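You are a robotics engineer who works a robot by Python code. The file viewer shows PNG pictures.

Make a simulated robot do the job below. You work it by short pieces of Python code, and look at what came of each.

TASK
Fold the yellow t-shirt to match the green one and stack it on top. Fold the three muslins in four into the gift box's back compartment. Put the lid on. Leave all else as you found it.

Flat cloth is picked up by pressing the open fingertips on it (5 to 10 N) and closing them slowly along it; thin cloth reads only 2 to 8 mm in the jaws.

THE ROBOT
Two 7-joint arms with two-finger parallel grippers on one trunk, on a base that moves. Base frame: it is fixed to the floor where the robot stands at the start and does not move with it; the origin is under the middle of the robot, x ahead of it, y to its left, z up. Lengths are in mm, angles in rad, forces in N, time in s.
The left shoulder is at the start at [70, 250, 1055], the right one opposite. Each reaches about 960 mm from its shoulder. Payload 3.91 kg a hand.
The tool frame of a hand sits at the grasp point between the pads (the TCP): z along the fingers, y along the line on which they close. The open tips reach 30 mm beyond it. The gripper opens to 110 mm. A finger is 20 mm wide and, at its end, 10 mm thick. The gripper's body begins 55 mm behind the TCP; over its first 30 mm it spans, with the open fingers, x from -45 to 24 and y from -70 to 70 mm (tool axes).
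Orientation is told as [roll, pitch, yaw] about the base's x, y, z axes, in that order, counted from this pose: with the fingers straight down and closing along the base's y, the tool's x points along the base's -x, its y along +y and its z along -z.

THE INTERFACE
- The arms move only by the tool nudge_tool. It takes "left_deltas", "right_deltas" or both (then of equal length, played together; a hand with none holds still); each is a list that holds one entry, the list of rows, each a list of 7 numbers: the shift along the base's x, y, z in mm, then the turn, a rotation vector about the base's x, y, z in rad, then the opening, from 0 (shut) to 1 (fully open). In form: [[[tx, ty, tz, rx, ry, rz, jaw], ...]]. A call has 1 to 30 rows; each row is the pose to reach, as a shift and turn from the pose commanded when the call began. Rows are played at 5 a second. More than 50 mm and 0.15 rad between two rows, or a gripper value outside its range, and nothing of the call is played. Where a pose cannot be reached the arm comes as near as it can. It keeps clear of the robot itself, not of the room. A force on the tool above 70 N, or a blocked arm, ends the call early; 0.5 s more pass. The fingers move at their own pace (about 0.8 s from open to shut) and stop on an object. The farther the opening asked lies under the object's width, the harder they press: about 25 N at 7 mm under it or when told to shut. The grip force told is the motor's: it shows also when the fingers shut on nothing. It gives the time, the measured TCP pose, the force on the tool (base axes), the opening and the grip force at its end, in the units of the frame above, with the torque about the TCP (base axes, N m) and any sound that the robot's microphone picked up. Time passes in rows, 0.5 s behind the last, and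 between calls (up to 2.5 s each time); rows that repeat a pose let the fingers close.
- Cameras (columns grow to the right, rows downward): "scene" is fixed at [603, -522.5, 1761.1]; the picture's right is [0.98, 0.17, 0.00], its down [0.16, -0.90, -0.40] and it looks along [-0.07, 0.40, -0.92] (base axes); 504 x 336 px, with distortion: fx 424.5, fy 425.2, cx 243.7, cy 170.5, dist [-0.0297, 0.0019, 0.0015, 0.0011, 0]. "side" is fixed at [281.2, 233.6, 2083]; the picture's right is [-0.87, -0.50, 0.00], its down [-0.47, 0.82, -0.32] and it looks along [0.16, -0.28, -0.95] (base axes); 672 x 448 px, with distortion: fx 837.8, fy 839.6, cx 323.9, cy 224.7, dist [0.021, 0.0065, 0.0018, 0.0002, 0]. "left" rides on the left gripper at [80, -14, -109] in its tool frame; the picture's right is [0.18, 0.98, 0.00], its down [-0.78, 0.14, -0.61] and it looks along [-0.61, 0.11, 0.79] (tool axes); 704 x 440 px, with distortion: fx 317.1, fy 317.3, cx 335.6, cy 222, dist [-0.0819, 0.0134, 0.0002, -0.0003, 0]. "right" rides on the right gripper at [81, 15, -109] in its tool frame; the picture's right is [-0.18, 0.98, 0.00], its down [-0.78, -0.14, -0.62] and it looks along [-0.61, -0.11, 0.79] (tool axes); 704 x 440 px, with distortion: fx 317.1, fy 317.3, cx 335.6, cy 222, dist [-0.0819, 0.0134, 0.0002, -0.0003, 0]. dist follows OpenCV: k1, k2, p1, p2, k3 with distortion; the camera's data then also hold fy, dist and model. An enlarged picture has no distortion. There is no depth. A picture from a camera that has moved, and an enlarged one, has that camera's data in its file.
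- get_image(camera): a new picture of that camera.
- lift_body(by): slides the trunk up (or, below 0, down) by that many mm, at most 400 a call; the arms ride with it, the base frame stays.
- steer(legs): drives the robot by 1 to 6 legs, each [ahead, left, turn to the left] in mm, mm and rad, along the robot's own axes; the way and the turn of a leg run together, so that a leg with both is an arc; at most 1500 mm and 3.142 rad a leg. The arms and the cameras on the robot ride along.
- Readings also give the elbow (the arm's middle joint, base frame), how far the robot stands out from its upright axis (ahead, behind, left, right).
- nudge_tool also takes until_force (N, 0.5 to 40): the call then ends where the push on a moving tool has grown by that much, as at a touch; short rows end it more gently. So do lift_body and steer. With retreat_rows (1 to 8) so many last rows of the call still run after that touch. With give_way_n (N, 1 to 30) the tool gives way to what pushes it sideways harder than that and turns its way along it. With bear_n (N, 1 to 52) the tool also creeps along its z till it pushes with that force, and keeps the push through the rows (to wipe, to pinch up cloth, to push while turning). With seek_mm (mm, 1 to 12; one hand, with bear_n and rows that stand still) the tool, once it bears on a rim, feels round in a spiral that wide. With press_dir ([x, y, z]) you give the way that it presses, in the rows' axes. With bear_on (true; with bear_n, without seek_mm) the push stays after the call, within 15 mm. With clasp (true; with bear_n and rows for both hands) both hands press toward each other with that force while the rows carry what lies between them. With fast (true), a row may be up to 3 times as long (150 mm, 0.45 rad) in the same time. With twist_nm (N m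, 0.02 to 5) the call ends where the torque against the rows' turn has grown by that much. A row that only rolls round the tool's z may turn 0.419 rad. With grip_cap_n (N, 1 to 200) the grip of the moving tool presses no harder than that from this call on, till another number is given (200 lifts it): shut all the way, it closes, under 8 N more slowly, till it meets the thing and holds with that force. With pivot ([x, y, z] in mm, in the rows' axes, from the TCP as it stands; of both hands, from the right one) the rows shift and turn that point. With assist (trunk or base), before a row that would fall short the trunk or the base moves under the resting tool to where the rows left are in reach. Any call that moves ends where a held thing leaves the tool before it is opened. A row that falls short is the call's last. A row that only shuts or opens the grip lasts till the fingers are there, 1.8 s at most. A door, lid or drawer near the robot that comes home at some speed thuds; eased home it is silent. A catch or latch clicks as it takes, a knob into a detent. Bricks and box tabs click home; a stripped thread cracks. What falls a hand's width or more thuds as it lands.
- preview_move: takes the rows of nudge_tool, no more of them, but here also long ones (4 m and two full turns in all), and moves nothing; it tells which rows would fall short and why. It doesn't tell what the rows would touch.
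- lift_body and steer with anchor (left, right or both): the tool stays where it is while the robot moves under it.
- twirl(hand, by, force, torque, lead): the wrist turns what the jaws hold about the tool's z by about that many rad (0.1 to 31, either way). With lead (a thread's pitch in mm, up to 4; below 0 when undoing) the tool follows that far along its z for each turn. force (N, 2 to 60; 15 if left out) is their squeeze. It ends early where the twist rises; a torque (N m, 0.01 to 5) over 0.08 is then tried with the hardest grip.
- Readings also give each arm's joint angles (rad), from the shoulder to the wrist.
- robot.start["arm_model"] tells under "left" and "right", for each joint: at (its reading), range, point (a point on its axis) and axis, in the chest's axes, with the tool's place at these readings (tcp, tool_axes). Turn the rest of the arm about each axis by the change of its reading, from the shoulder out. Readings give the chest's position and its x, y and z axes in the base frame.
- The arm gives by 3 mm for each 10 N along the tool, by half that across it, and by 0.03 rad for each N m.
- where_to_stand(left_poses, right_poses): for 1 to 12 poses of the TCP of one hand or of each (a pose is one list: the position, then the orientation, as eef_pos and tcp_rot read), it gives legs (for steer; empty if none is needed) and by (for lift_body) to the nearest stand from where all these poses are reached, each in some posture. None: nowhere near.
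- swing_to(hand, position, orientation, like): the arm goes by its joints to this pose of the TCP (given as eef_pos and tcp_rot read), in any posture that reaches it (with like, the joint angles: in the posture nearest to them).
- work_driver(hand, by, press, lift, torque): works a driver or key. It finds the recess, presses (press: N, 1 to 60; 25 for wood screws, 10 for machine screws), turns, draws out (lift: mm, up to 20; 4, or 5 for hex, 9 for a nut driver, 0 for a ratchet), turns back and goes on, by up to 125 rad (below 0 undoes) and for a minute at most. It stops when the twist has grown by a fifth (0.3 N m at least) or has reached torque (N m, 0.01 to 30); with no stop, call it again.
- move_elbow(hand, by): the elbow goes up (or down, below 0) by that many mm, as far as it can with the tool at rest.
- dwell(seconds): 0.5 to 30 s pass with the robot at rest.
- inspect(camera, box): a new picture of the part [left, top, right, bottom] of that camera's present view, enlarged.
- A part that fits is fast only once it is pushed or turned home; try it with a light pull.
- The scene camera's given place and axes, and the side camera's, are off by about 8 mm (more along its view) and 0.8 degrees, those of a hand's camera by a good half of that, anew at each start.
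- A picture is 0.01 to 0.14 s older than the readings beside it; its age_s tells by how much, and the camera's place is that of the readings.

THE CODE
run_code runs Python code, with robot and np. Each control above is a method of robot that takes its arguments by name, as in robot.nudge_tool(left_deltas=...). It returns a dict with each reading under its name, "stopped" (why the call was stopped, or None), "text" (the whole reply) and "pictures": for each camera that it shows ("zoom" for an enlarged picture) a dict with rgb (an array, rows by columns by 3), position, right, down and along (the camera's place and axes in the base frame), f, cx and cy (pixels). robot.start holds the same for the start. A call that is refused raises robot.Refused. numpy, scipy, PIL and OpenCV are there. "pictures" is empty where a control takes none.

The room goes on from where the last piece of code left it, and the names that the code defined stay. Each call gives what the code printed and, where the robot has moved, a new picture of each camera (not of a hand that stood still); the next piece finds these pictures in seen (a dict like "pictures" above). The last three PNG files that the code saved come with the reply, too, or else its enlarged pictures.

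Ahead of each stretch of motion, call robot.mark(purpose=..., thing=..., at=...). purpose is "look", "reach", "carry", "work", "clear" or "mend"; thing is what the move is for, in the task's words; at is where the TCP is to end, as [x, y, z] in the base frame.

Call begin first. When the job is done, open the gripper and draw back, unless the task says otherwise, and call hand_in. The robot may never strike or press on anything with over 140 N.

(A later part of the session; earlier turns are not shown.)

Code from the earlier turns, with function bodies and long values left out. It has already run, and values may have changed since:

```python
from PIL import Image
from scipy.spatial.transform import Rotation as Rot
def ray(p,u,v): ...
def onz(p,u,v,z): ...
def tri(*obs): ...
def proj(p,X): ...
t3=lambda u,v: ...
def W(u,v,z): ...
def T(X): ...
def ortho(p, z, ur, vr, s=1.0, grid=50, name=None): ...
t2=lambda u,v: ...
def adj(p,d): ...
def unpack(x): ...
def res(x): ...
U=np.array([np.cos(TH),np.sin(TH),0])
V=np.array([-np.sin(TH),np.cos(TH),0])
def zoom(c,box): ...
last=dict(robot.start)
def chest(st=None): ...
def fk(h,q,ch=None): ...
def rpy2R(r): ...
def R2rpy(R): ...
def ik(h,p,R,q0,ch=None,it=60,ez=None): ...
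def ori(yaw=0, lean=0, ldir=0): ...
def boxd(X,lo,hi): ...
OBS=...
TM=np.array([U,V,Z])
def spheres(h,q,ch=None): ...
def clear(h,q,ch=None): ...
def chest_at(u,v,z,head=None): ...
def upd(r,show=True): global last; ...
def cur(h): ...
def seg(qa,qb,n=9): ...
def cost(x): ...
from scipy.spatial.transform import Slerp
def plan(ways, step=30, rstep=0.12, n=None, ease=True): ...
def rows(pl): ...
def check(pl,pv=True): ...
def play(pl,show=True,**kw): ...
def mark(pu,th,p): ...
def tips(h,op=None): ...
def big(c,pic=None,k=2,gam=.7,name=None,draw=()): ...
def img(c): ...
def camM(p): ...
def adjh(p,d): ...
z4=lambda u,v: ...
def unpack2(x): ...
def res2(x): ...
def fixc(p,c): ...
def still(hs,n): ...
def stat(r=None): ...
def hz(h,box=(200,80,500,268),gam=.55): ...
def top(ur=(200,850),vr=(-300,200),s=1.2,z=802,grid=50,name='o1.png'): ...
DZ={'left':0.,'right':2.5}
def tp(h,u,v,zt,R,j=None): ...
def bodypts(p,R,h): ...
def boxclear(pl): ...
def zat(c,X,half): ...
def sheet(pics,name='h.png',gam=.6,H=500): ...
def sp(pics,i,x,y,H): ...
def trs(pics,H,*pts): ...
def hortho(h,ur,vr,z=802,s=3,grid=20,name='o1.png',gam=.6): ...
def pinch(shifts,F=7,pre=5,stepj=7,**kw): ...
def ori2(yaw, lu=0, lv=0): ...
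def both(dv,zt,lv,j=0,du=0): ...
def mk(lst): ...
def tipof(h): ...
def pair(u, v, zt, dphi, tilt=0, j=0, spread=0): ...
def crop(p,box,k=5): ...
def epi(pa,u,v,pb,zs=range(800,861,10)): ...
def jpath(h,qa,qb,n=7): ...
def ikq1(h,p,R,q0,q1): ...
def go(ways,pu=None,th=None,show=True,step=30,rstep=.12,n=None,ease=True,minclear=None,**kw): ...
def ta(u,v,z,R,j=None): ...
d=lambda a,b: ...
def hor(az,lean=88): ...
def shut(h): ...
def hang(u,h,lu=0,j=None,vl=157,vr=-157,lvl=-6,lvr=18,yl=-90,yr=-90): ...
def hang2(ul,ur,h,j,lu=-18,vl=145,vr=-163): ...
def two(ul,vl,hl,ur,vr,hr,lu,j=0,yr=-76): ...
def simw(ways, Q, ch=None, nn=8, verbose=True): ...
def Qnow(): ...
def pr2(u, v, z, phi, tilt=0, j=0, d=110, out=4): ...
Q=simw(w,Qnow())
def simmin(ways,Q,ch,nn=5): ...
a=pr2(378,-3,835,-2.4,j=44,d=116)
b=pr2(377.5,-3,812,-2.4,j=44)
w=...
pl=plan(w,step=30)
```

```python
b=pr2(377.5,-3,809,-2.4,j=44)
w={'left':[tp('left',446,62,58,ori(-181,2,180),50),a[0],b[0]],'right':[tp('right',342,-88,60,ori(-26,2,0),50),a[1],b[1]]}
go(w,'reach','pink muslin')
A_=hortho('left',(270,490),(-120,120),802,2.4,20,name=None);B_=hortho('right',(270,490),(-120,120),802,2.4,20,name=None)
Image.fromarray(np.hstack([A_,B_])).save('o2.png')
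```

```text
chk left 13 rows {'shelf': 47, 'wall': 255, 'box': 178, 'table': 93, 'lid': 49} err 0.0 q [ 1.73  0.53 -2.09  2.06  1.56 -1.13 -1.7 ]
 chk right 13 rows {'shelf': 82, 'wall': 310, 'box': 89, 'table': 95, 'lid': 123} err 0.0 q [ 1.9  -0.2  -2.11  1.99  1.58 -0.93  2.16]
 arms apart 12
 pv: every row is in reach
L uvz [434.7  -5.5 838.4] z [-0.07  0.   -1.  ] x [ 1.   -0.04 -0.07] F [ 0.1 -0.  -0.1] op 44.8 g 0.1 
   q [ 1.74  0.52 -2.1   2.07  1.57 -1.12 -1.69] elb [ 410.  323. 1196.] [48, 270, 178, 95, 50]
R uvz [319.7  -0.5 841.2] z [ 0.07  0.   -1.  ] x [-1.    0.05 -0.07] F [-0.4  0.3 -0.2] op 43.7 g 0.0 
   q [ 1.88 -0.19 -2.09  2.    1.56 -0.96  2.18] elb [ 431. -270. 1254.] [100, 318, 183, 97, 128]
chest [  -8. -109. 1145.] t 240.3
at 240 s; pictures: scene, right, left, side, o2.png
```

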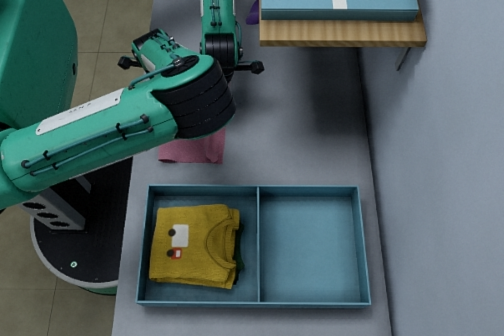

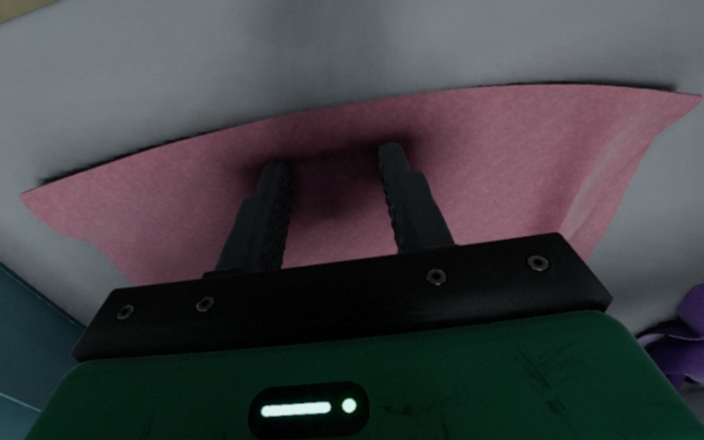

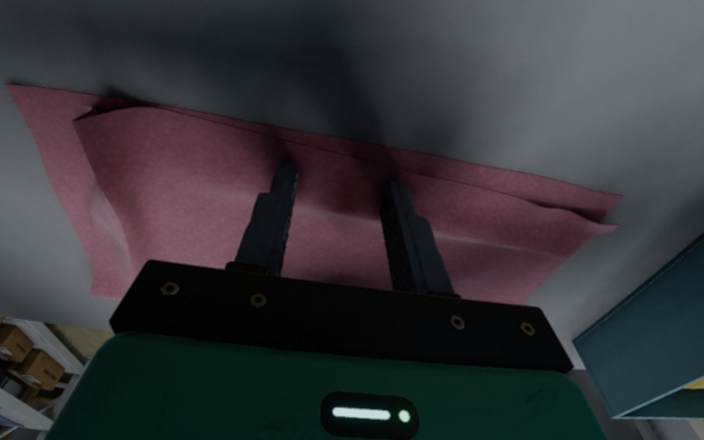

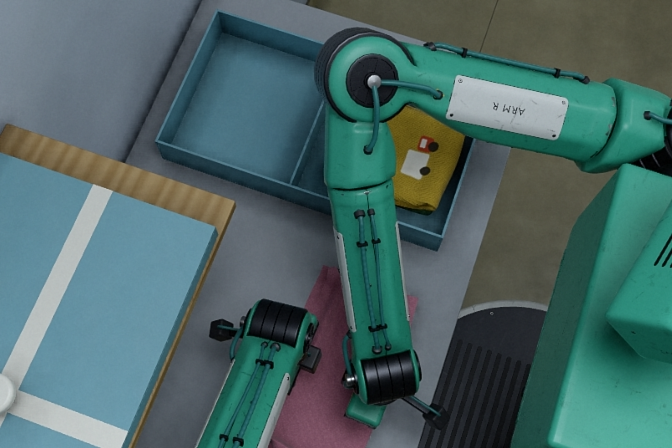

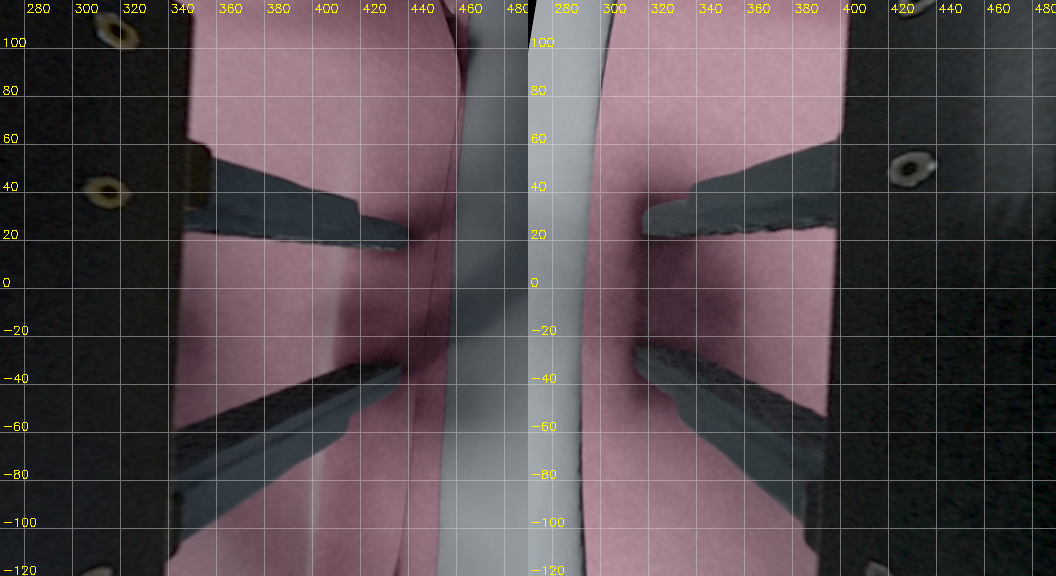

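```python
mark('work','pink muslin',cur('left')[0]-[0,0,8])
r=pinch({'left':[0,0,0],'right':[0,0,0]},F=7,pre=5)
sheet([img('left'),img('right')],name='o2.png',H=440)
```

```text
L uvz [434.4  -6.5 832. ] z [-0.07 -0.   -1.  ] x [ 1.   -0.05 -0.06] F [ 0.1 -1.2  6.9] op 3.4 g 3.0 
   q [ 1.73  0.52 -2.1   2.07  1.54 -1.11 -1.69] elb [ 411.  322. 1190.] [47, 270, 177, 87, 50]
R uvz [320.8  -0.3 832.6] z [ 0.07 -0.   -1.  ] x [-1.    0.05 -0.07] F [ 0.3 -0.   7. ] op 4.2 g 3.0 
   q [ 1.86 -0.2  -2.11  1.99  1.55 -0.96  2.17] elb [ 432. -267. 1247.] [98, 317, 181, 88, 127]
chest [  -9. -110. 1144.] t 248.7
at 249 s; pictures: scene, right, left, side, o2.png
```

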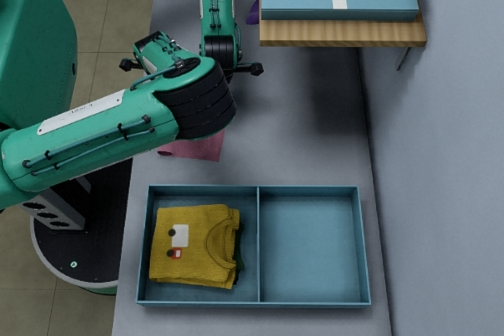

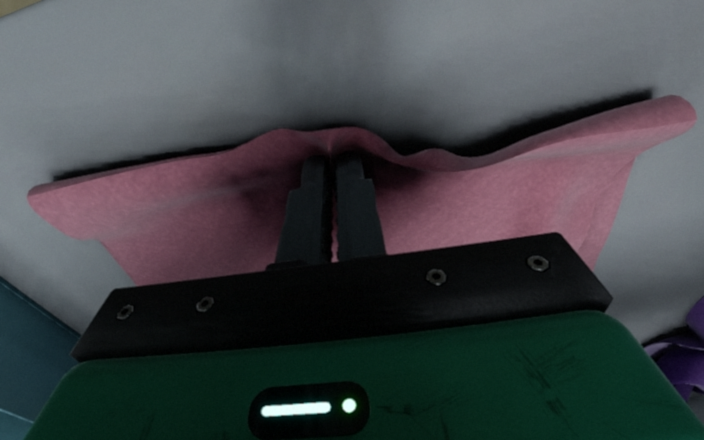

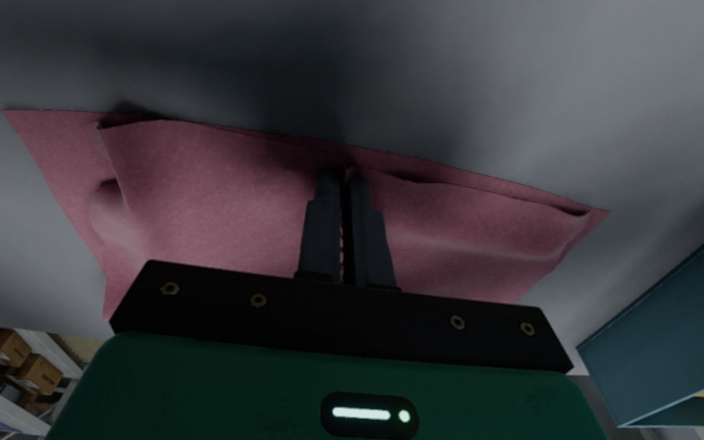

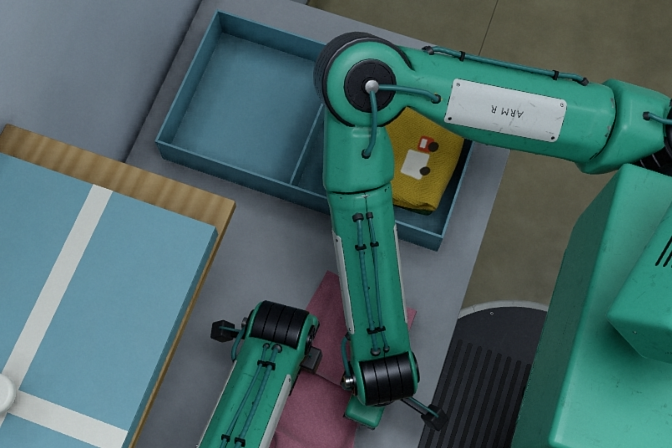

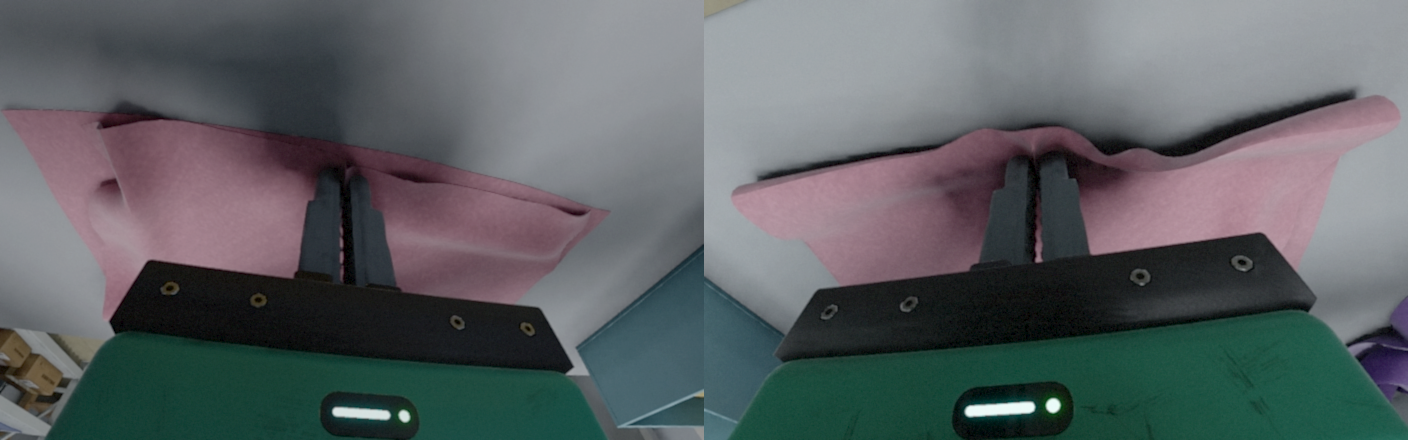

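```python
r=upd(robot.dwell(seconds=0.5))
Image.fromarray(np.vstack([hz('left',(240,110,460,247)),hz('right',(230,90,450,227))])).save('o2.png')
A_=hortho('left',(270,490),(-190,190),802,2.4,20,name=None);B_=hortho('right',(270,490),(-190,190),802,2.4,20,name=None)
Image.fromarray(np.hstack([A_,B_])).save('o1.png')
```

```text
L uvz [434.4  -6.5 832. ] z [-0.07 -0.   -1.  ] x [ 1.   -0.05 -0.06] F [ 0.1 -1.3  7. ] op 3.4 g 2.8 
   q [ 1.73  0.52 -2.1   2.07  1.54 -1.11 -1.69] elb [ 411.  322. 1190.] [47, 270, 177, 87, 50]
R uvz [320.8  -0.3 832.6] z [ 0.07 -0.   -1.  ] x [-1.    0.05 -0.07] F [ 0.4 -0.1  7.1] op 4.2 g 2.5 
   q [ 1.86 -0.2  -2.11  1.99  1.55 -0.96  2.17] elb [ 432. -267. 1247.] [98, 317, 181, 88, 127]
chest [  -9. -110. 1144.] t 249.2
at 249 s; pictures: scene, side, o2.png, o1.png
```

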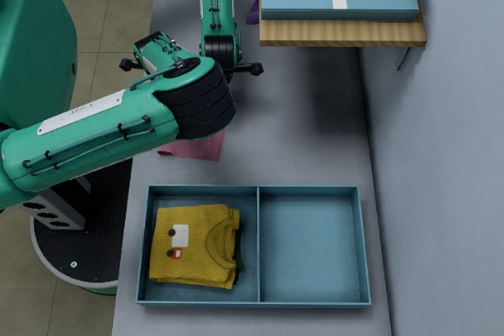

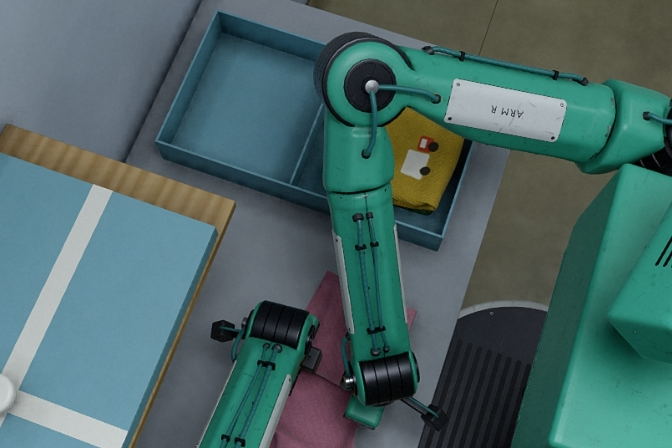

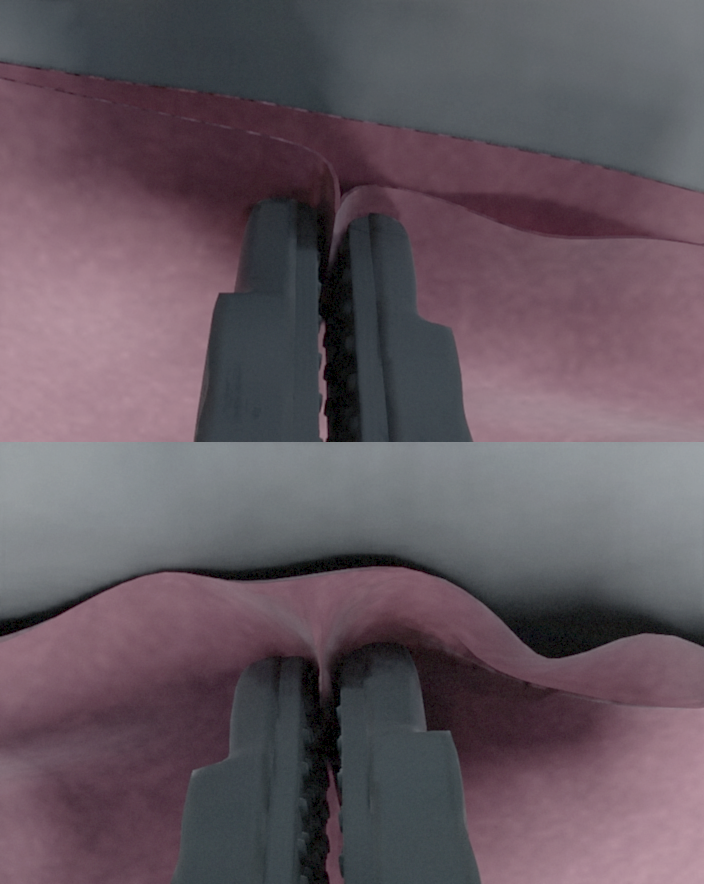

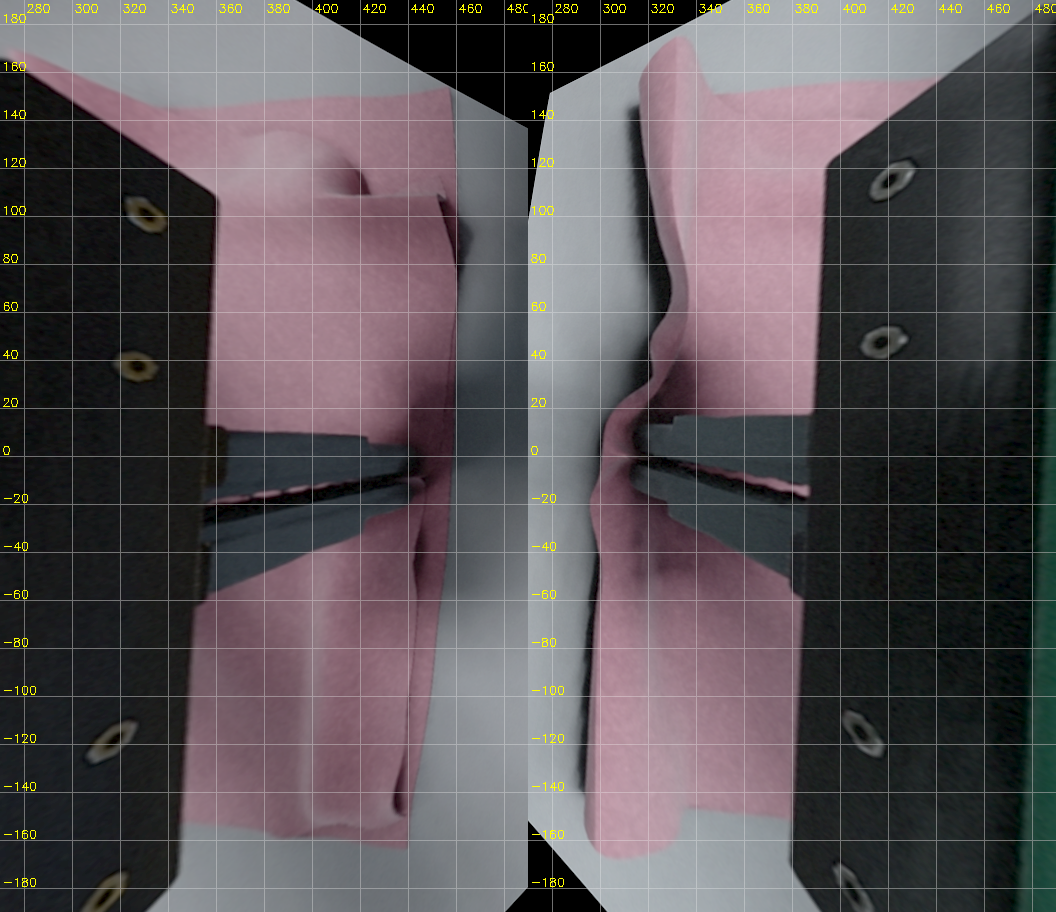

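```python
w={h:[(cur(h)[0]+[0,0,40],None,0)] for h in('left','right')}
go(w,'work','pink muslin',step=12)
sheet([img('left'),img('right')],name='o2.png',H=440)
```

```text
chk left 4 rows {'shelf': 48, 'wall': 267, 'box': 178, 'table': 95, 'lid': 51} err 0.0 q [ 1.79  0.54 -2.06  2.09  1.63 -1.15 -1.71]
 chk right 4 rows {'shelf': 99, 'wall': 318, 'box': 183, 'table': 96, 'lid': 128} err 0.0 q [ 1.92 -0.16 -2.04  2.01  1.63 -1.    2.12]
 arms apart 29
 pv: every row is in reach
L uvz [433.6  -5.5 869.1] z [-0.07 -0.   -1.  ] x [ 1.   -0.05 -0.07] F [ 0.9  0.1 -0.1] op 2.3 g 25.3 
   q [ 1.78  0.55 -2.06  2.1   1.61 -1.16 -1.7 ] elb [ 404.  332. 1210.] [54, 271, 187, 125, 57]
R uvz [320.6  -0.5 870.3] z [ 0.06 -0.   -1.  ] x [-1.    0.05 -0.06] F [ 0.   0.1 -0.1] op 1.9 g 25.0 
   q [ 1.92 -0.16 -2.03  2.02  1.62 -1.    2.14] elb [ 429. -282. 1269.] [106, 320, 192, 126, 131]
chest [  -8. -109. 1145.] t 251.0
at 251 s; pictures: scene, right, left, side, o2.png
```

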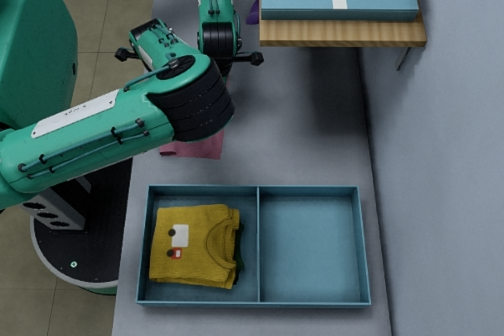

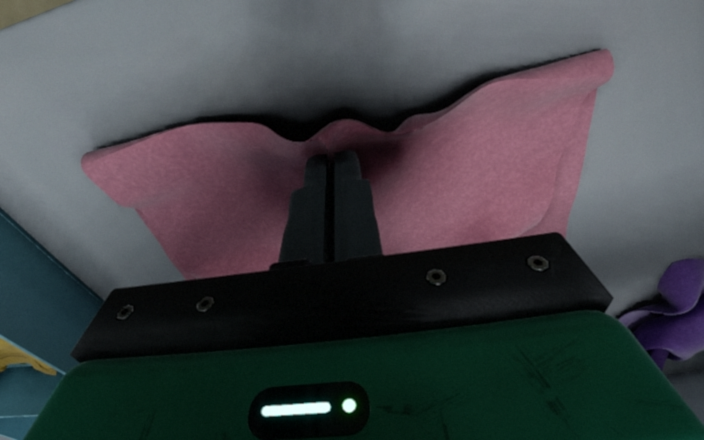

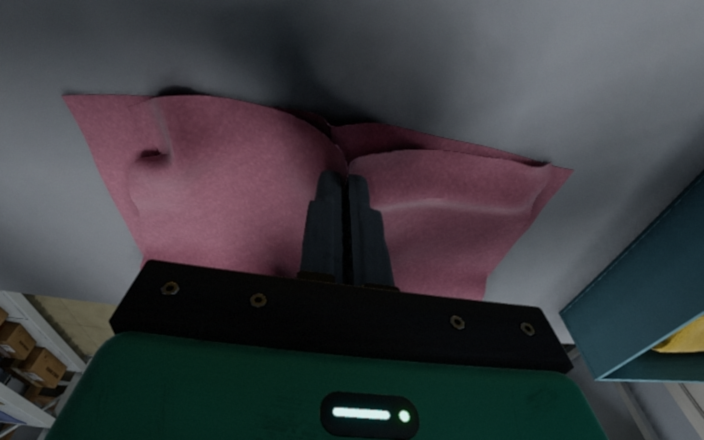

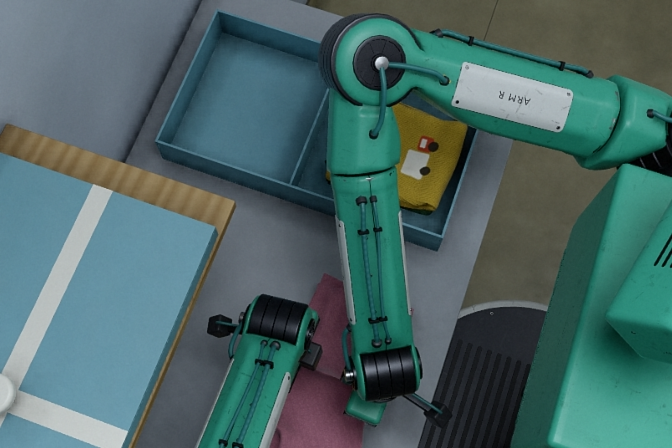

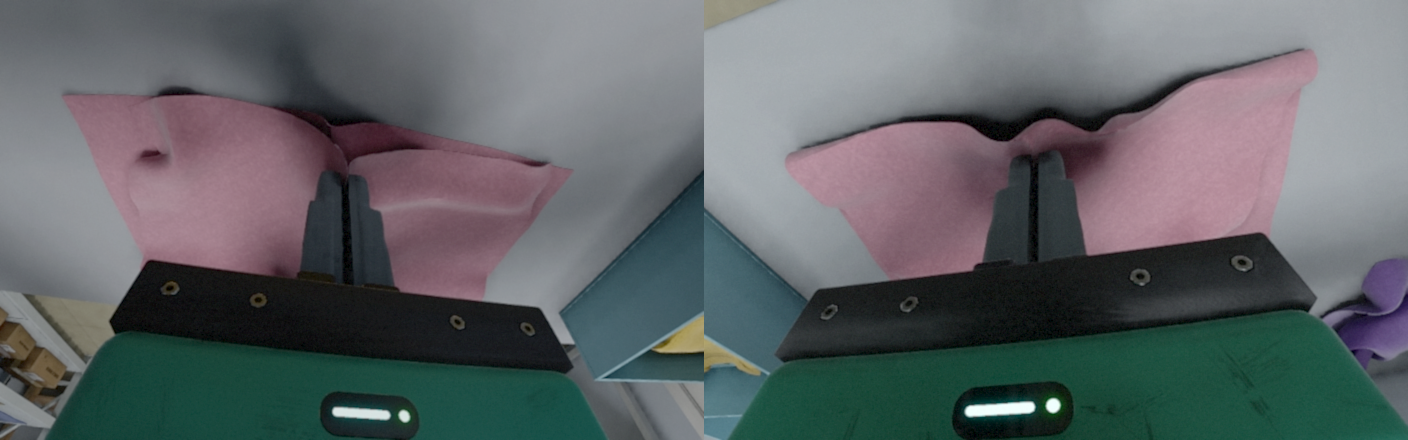

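```python
Image.fromarray(np.vstack([hz('left',(220,70,460,220)),hz('right',(220,70,460,220))])).save('o2.png')
A_=hortho('left',(270,490),(-190,190),802,2.4,20,name=None);B_=hortho('right',(270,490),(-190,190),802,2.4,20,name=None)
Image.fromarray(np.hstack([A_,B_])).save('o1.png')
sheet([zat('side',W(380,-50,810),110),zat('scene',W(380,-120,810),60)],name='o3.png',H=450)
```

```text
at 251 s; pictures: o2.png, o1.png, o3.png
```

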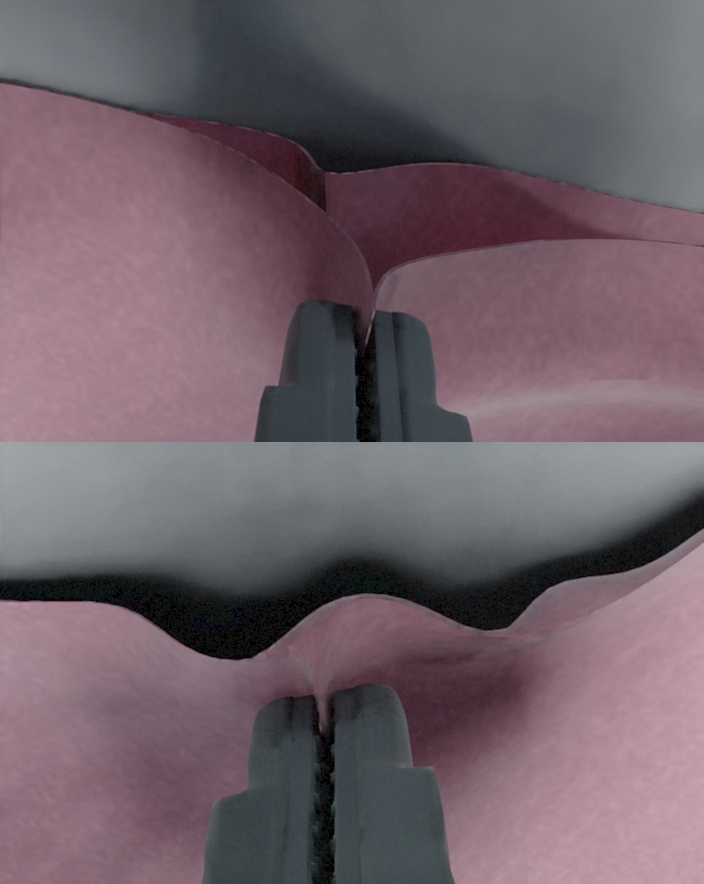

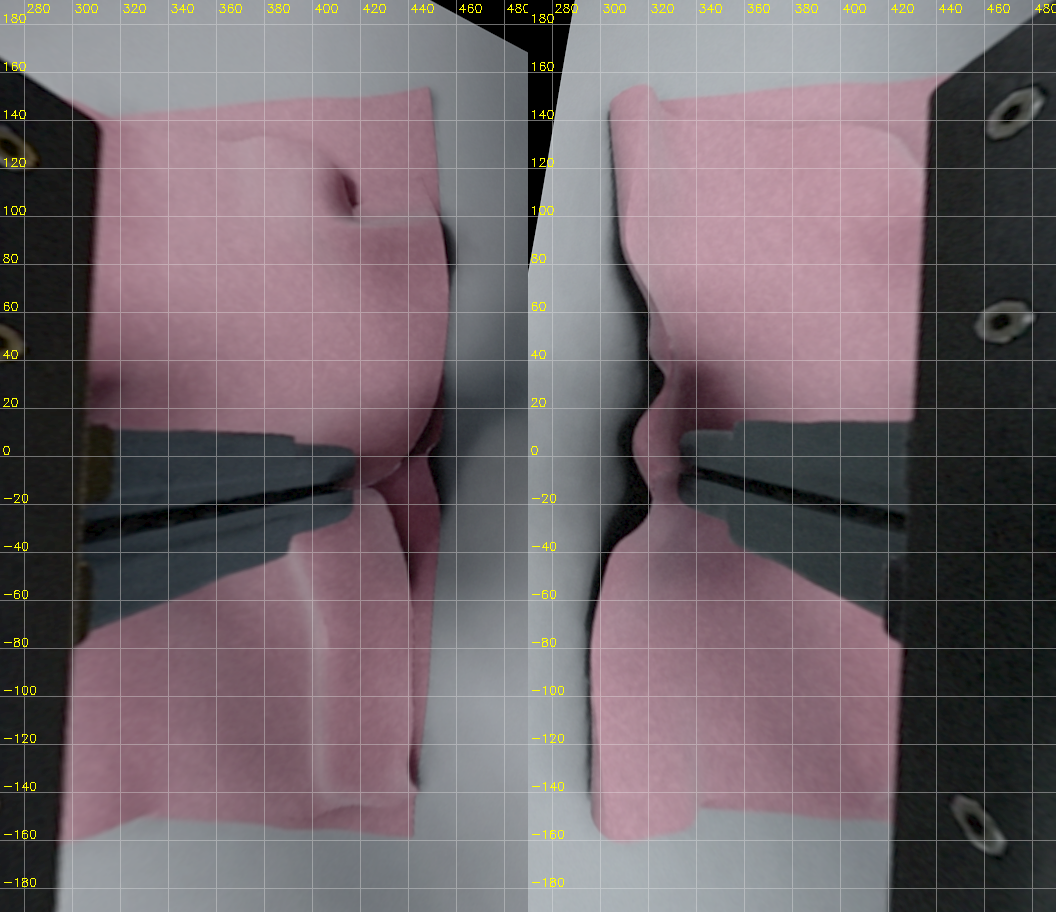

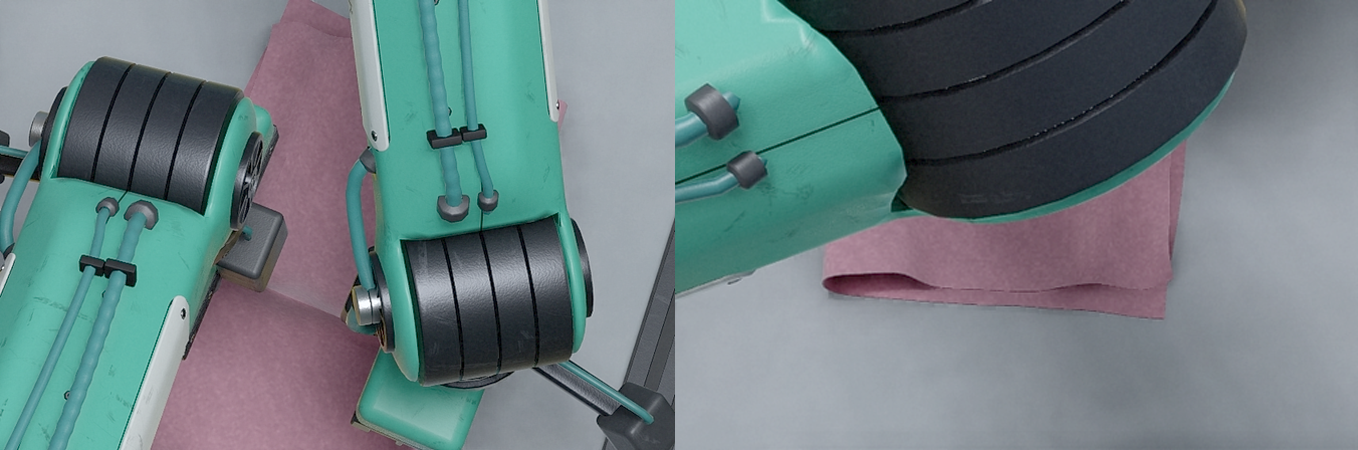

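```python
w={h:[(cur(h)[0]+[0,0,50],None,0)] for h in('left','right')}
go(w,'work','pink muslin',step=14)
Image.fromarray(np.vstack([hz('left',(160,60,520,285)),hz('right',(160,60,520,285))])).save('o2.png')
```

```text
chk left 5 rows {'shelf': 42, 'wall': 268, 'box': 188, 'table': 129, 'lid': 54} err 0.0 q [ 1.86  0.57 -2.    2.11  1.72 -1.22 -1.73]
 chk right 5 rows {'shelf': 106, 'wall': 320, 'box': 193, 'table': 130, 'lid': 131} err 0.0 q [ 1.98 -0.11 -1.95  2.03  1.72 -1.06  2.08]
 arms apart 29
 pv: every row is in reach
L uvz [434.3  -5.7 919.2] z [-0.07 -0.   -1.  ] x [ 1.   -0.05 -0.07] F [ 0.2 -0.2 -0.5] op 2.3 g 25.4 
   q [ 1.87  0.57 -2.    2.12  1.72 -1.22 -1.73] elb [ 393.  337. 1238.] [44, 271, 209, 174, 56]
R uvz [321.4  -0.5 920.3] z [ 0.06 -0.   -1.  ] x [-1.    0.05 -0.06] F [-0.   0.3 -0.5] op 1.9 g 24.9 
   q [ 1.99 -0.11 -1.94  2.04  1.73 -1.06  2.08] elb [ 421. -300. 1299.] [120, 329, 214, 176, 138]
chest [  -8. -109. 1144.] t 252.5
at 253 s; pictures: scene, right, left, side, o2.png
```

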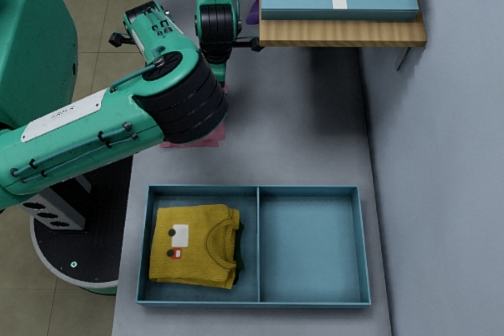

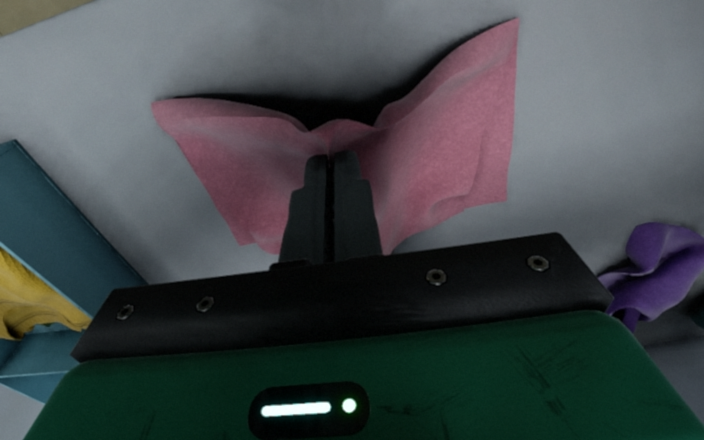

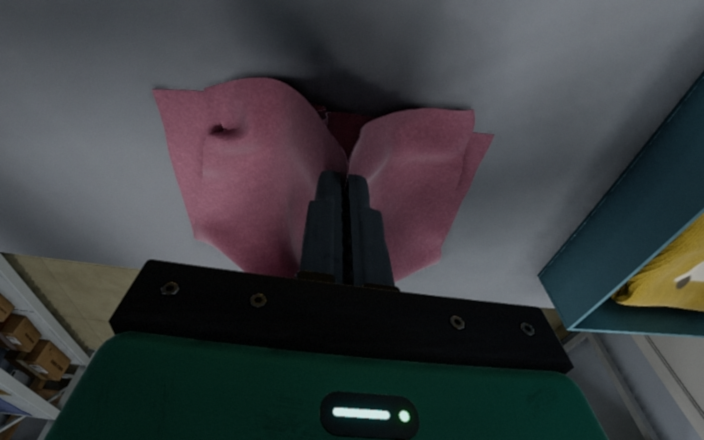

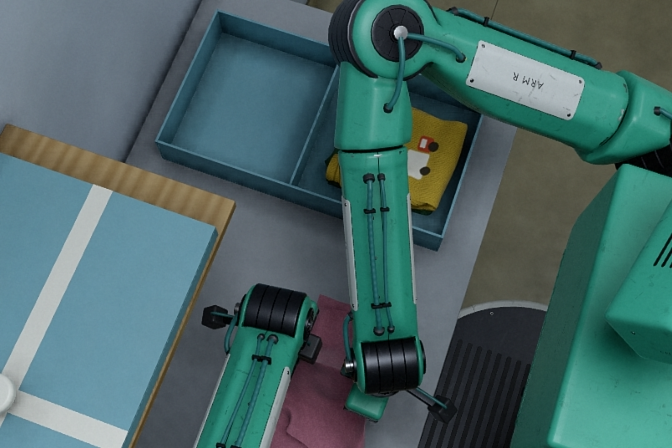

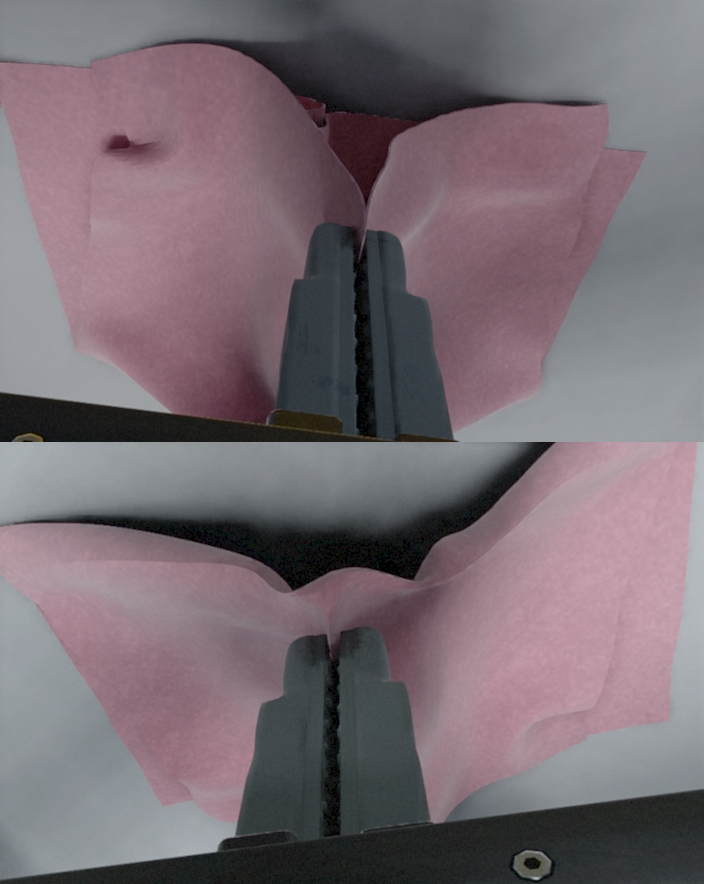

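```python
A_=hortho('left',(260,500),(-190,190),802,2.4,20,name=None);B_=hortho('right',(260,500),(-190,190),802,2.4,20,name=None)
Image.fromarray(np.hstack([A_,B_])).save('o1.png')
Image.fromarray(hz('left',(280,80,400,155),gam=.45)).save('o2.png')
sheet([zat('side',W(380,-50,810),110),zat('scene',W(380,-120,810),60)],name='o3.png',H=450)
```

```text
at 253 s; pictures: o1.png, o2.png, o3.png
```

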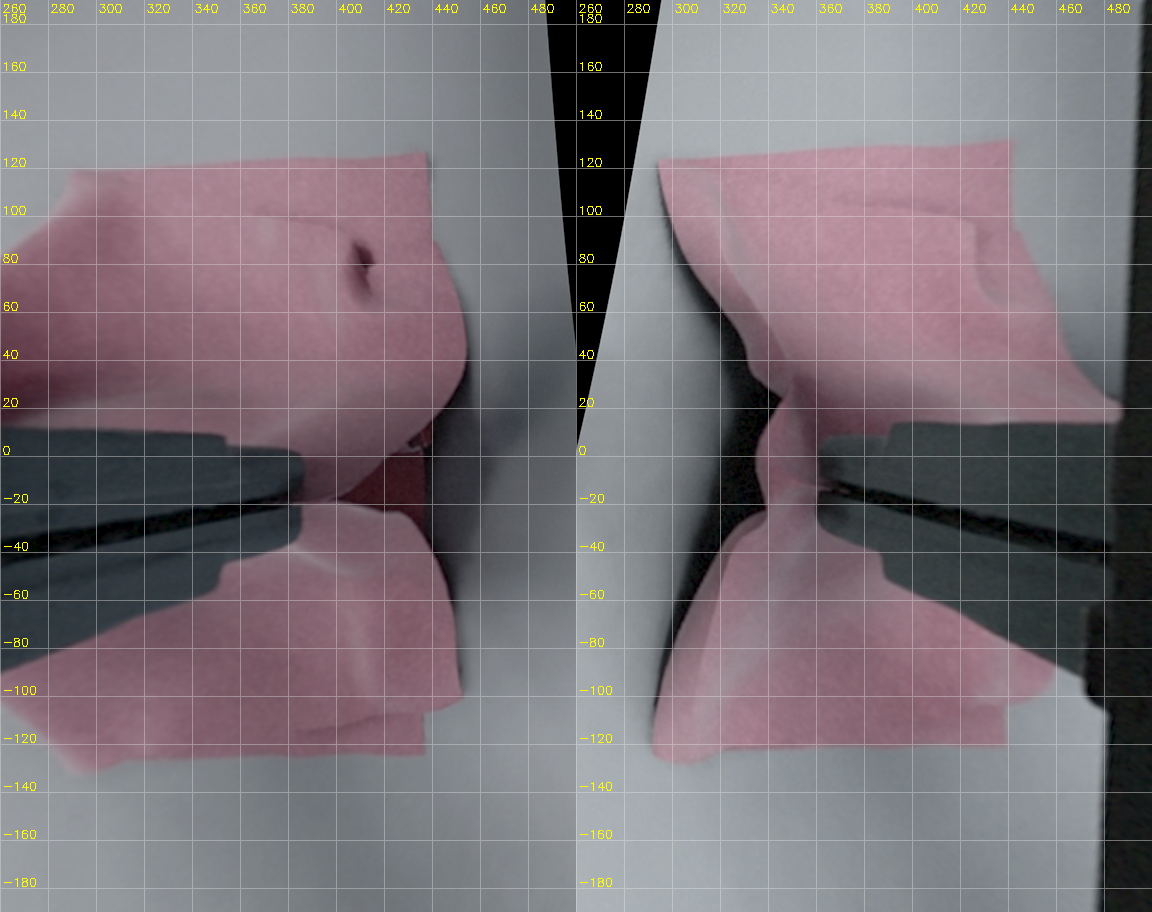

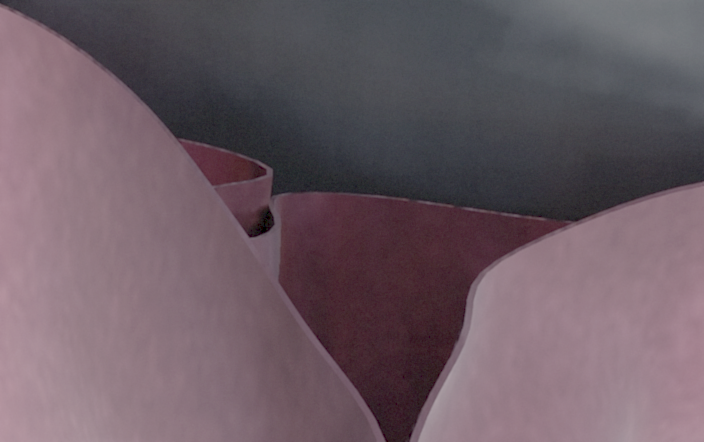

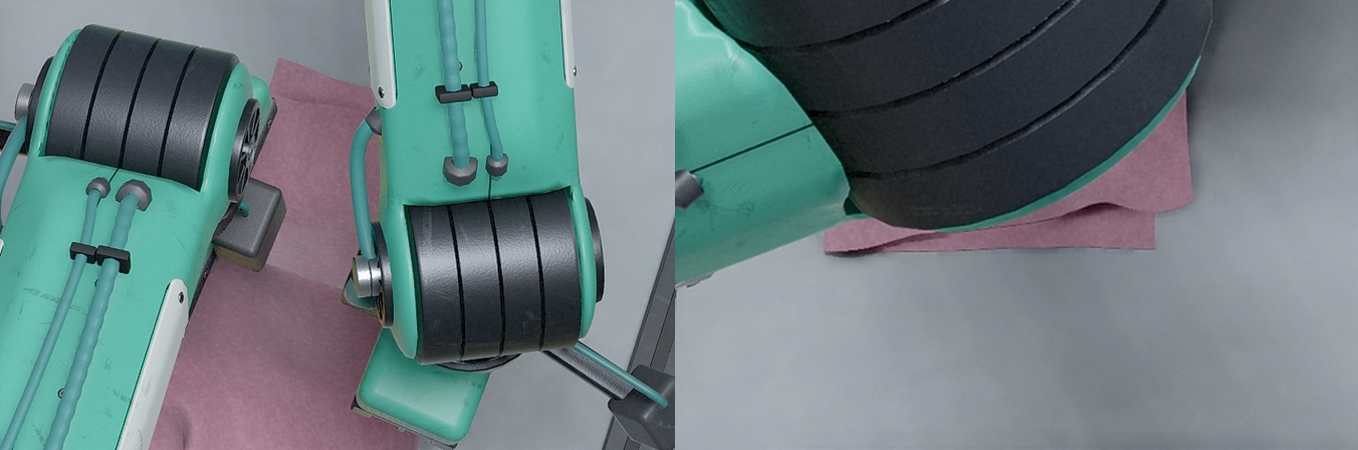

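```python
w={h:[(cur(h)[0]-V*3+[0,0,-40],None,0),(cur(h)[0]-V*8+[0,0,-72],None,0)] for h in('left','right')}
go(w,'mend','pink muslin',step=18)
A_=hortho('left',(260,500),(-190,190),802,2.4,20,name=None);B_=hortho('right',(260,500),(-190,190),802,2.4,20,name=None)
Image.fromarray(np.hstack([A_,B_])).save('o1.png')
```

```text
chk left 5 rows {'shelf': 45, 'wall': 267, 'box': 172, 'table': 101, 'lid': 47} err 0.0 q [ 1.75  0.51 -2.08  2.06  1.58 -1.13 -1.69]
 chk right 5 rows {'shelf': 102, 'wall': 317, 'box': 177, 'table': 102, 'lid': 130} err 0.0 q [ 1.89 -0.16 -2.09  2.02  1.57 -0.97  2.15]
 arms apart 29
 pv: every row is in reach
L uvz [433.9 -13.9 846.5] z [-0.07 -0.   -1.  ] x [ 1.   -0.05 -0.07] F [ 0.2 -0.2  0.2] op 2.3 g 25.2 
   q [ 1.75  0.51 -2.08  2.07  1.57 -1.13 -1.68] elb [ 413.  319. 1198.] [46, 270, 172, 102, 47]
R uvz [321.3  -8.5 848.1] z [ 0.07  0.   -1.  ] x [-1.    0.05 -0.07] F [-0.   0.4  0. ] op 1.9 g 24.6 
   q [ 1.89 -0.17 -2.09  2.02  1.56 -0.96  2.17] elb [ 431. -279. 1260.] [103, 317, 177, 103, 132]
chest [  -8. -109. 1146.] t 254.0
at 254 s; pictures: scene, right, left, side, o1.png
```

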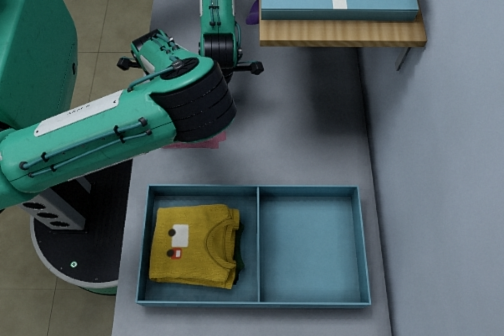

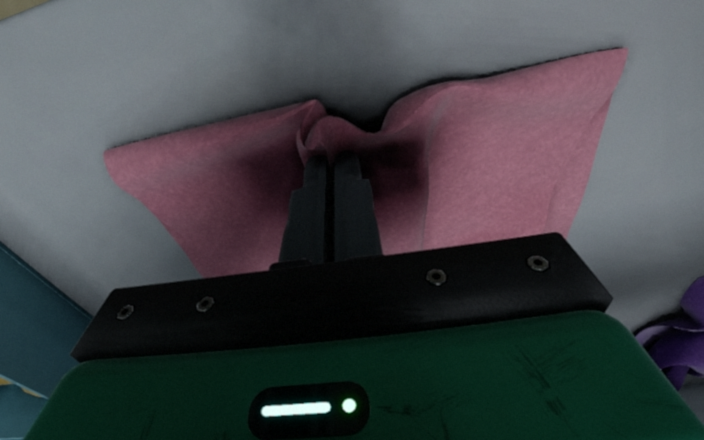

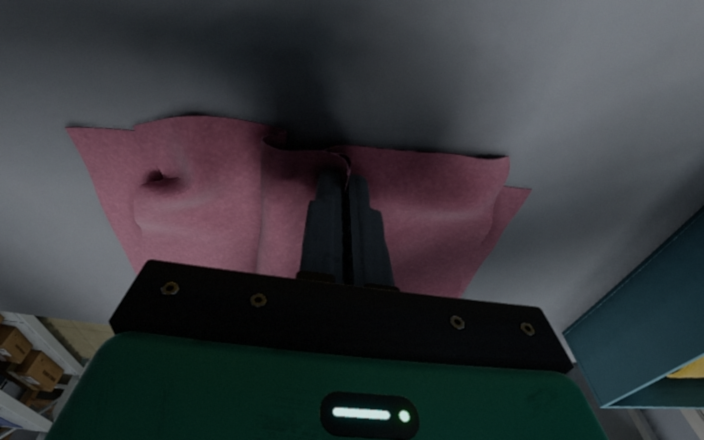

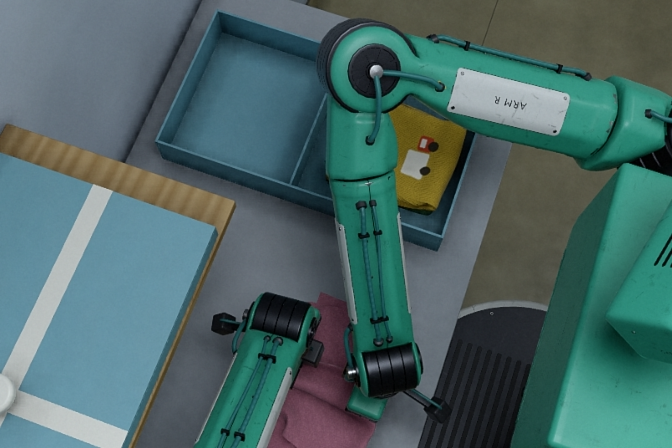

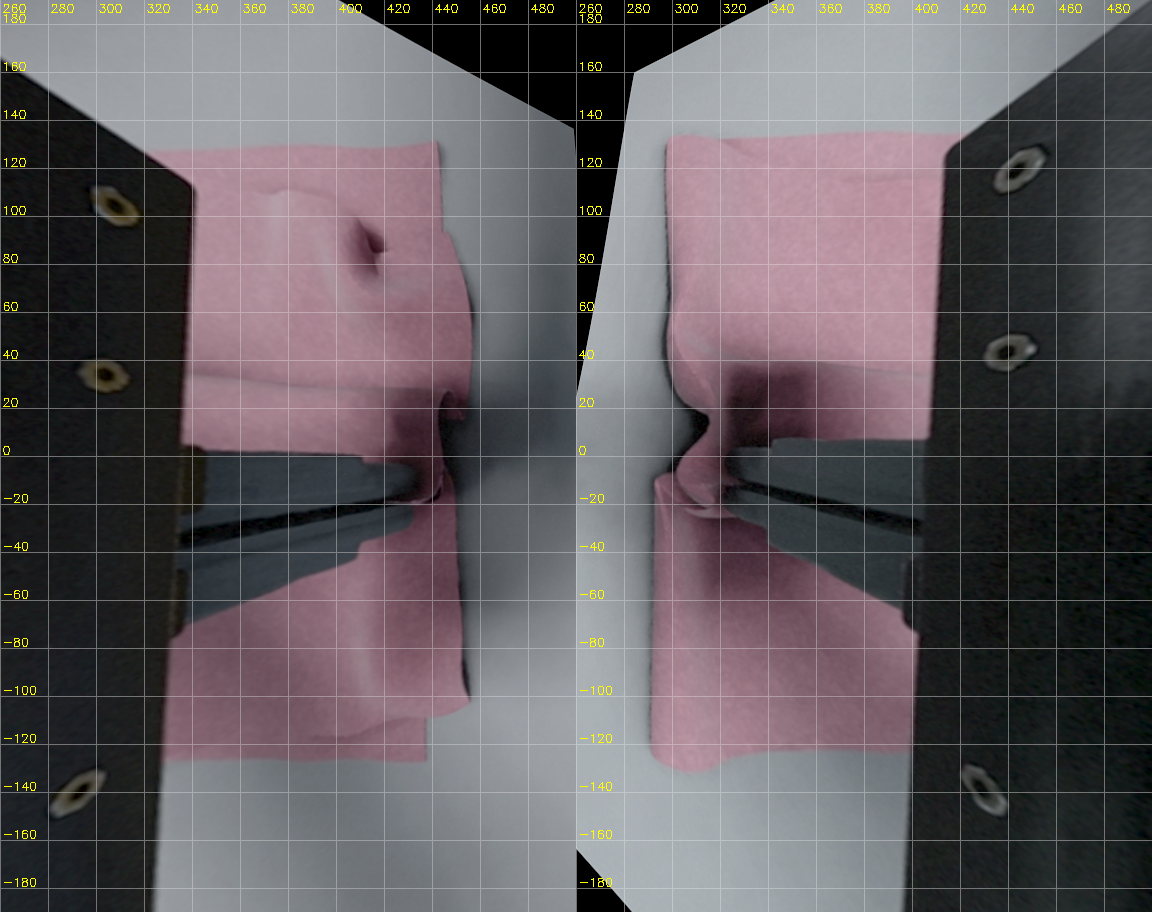

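```python
pR,RR=cur('right');pL,RL=cur('left')
w={'left':[(pL,RL,0),(pL,RL,0),ta(432,-8,850,RL,0),ta(420,15,940,ori(-195,3,180),0),ta(385,45,1080,ori(-220,8,-90),0),ta(375,60,1210,ori(-235,15,-90),0)],
   'right':[(pR,RR,30),(pR+[0,0,3],RR,44),ta(318,-14,870,RR,44),ta(315,-70,930,ori(15,10,80),44),ta(320,-120,990,ori(55,35,85),44),ta(335,-110,1030,ori(85,65,85),44)]}
pl=plan(w,step=34);check(pl);boxclear(pl)
```

```text
chk left 21 rows {'shelf': 12, 'wall': 267, 'box': 172, 'table': 100, 'lid': 24} err 0.0 q [ 2.26  0.93 -1.53  2.09  2.32 -1.6  -2.82]
 chk right 21 rows {'shelf': 102, 'wall': 316, 'box': 117, 'table': 102, 'lid': 131} err 61.5 q [ 1.87  0.92 -1.99  2.49  1.06 -0.21  0.5 ]
 arms apart 23
 pv: right hand would fall short: row 14, 15, 16, 17, 18, 19, 20, 21 (row 14: joint 4 at its end (1 is at the shoulder); short by 3.0 mm and 0.052 rad; the last pose is in reach with the trunk moved by 100.0 mm; with assist the robot looks for a place from which the rows are in reach)
 body left box 167.5 table 99.2
 body right box 125.0 table 101.5
at 254 s; pictures: scene, side
```

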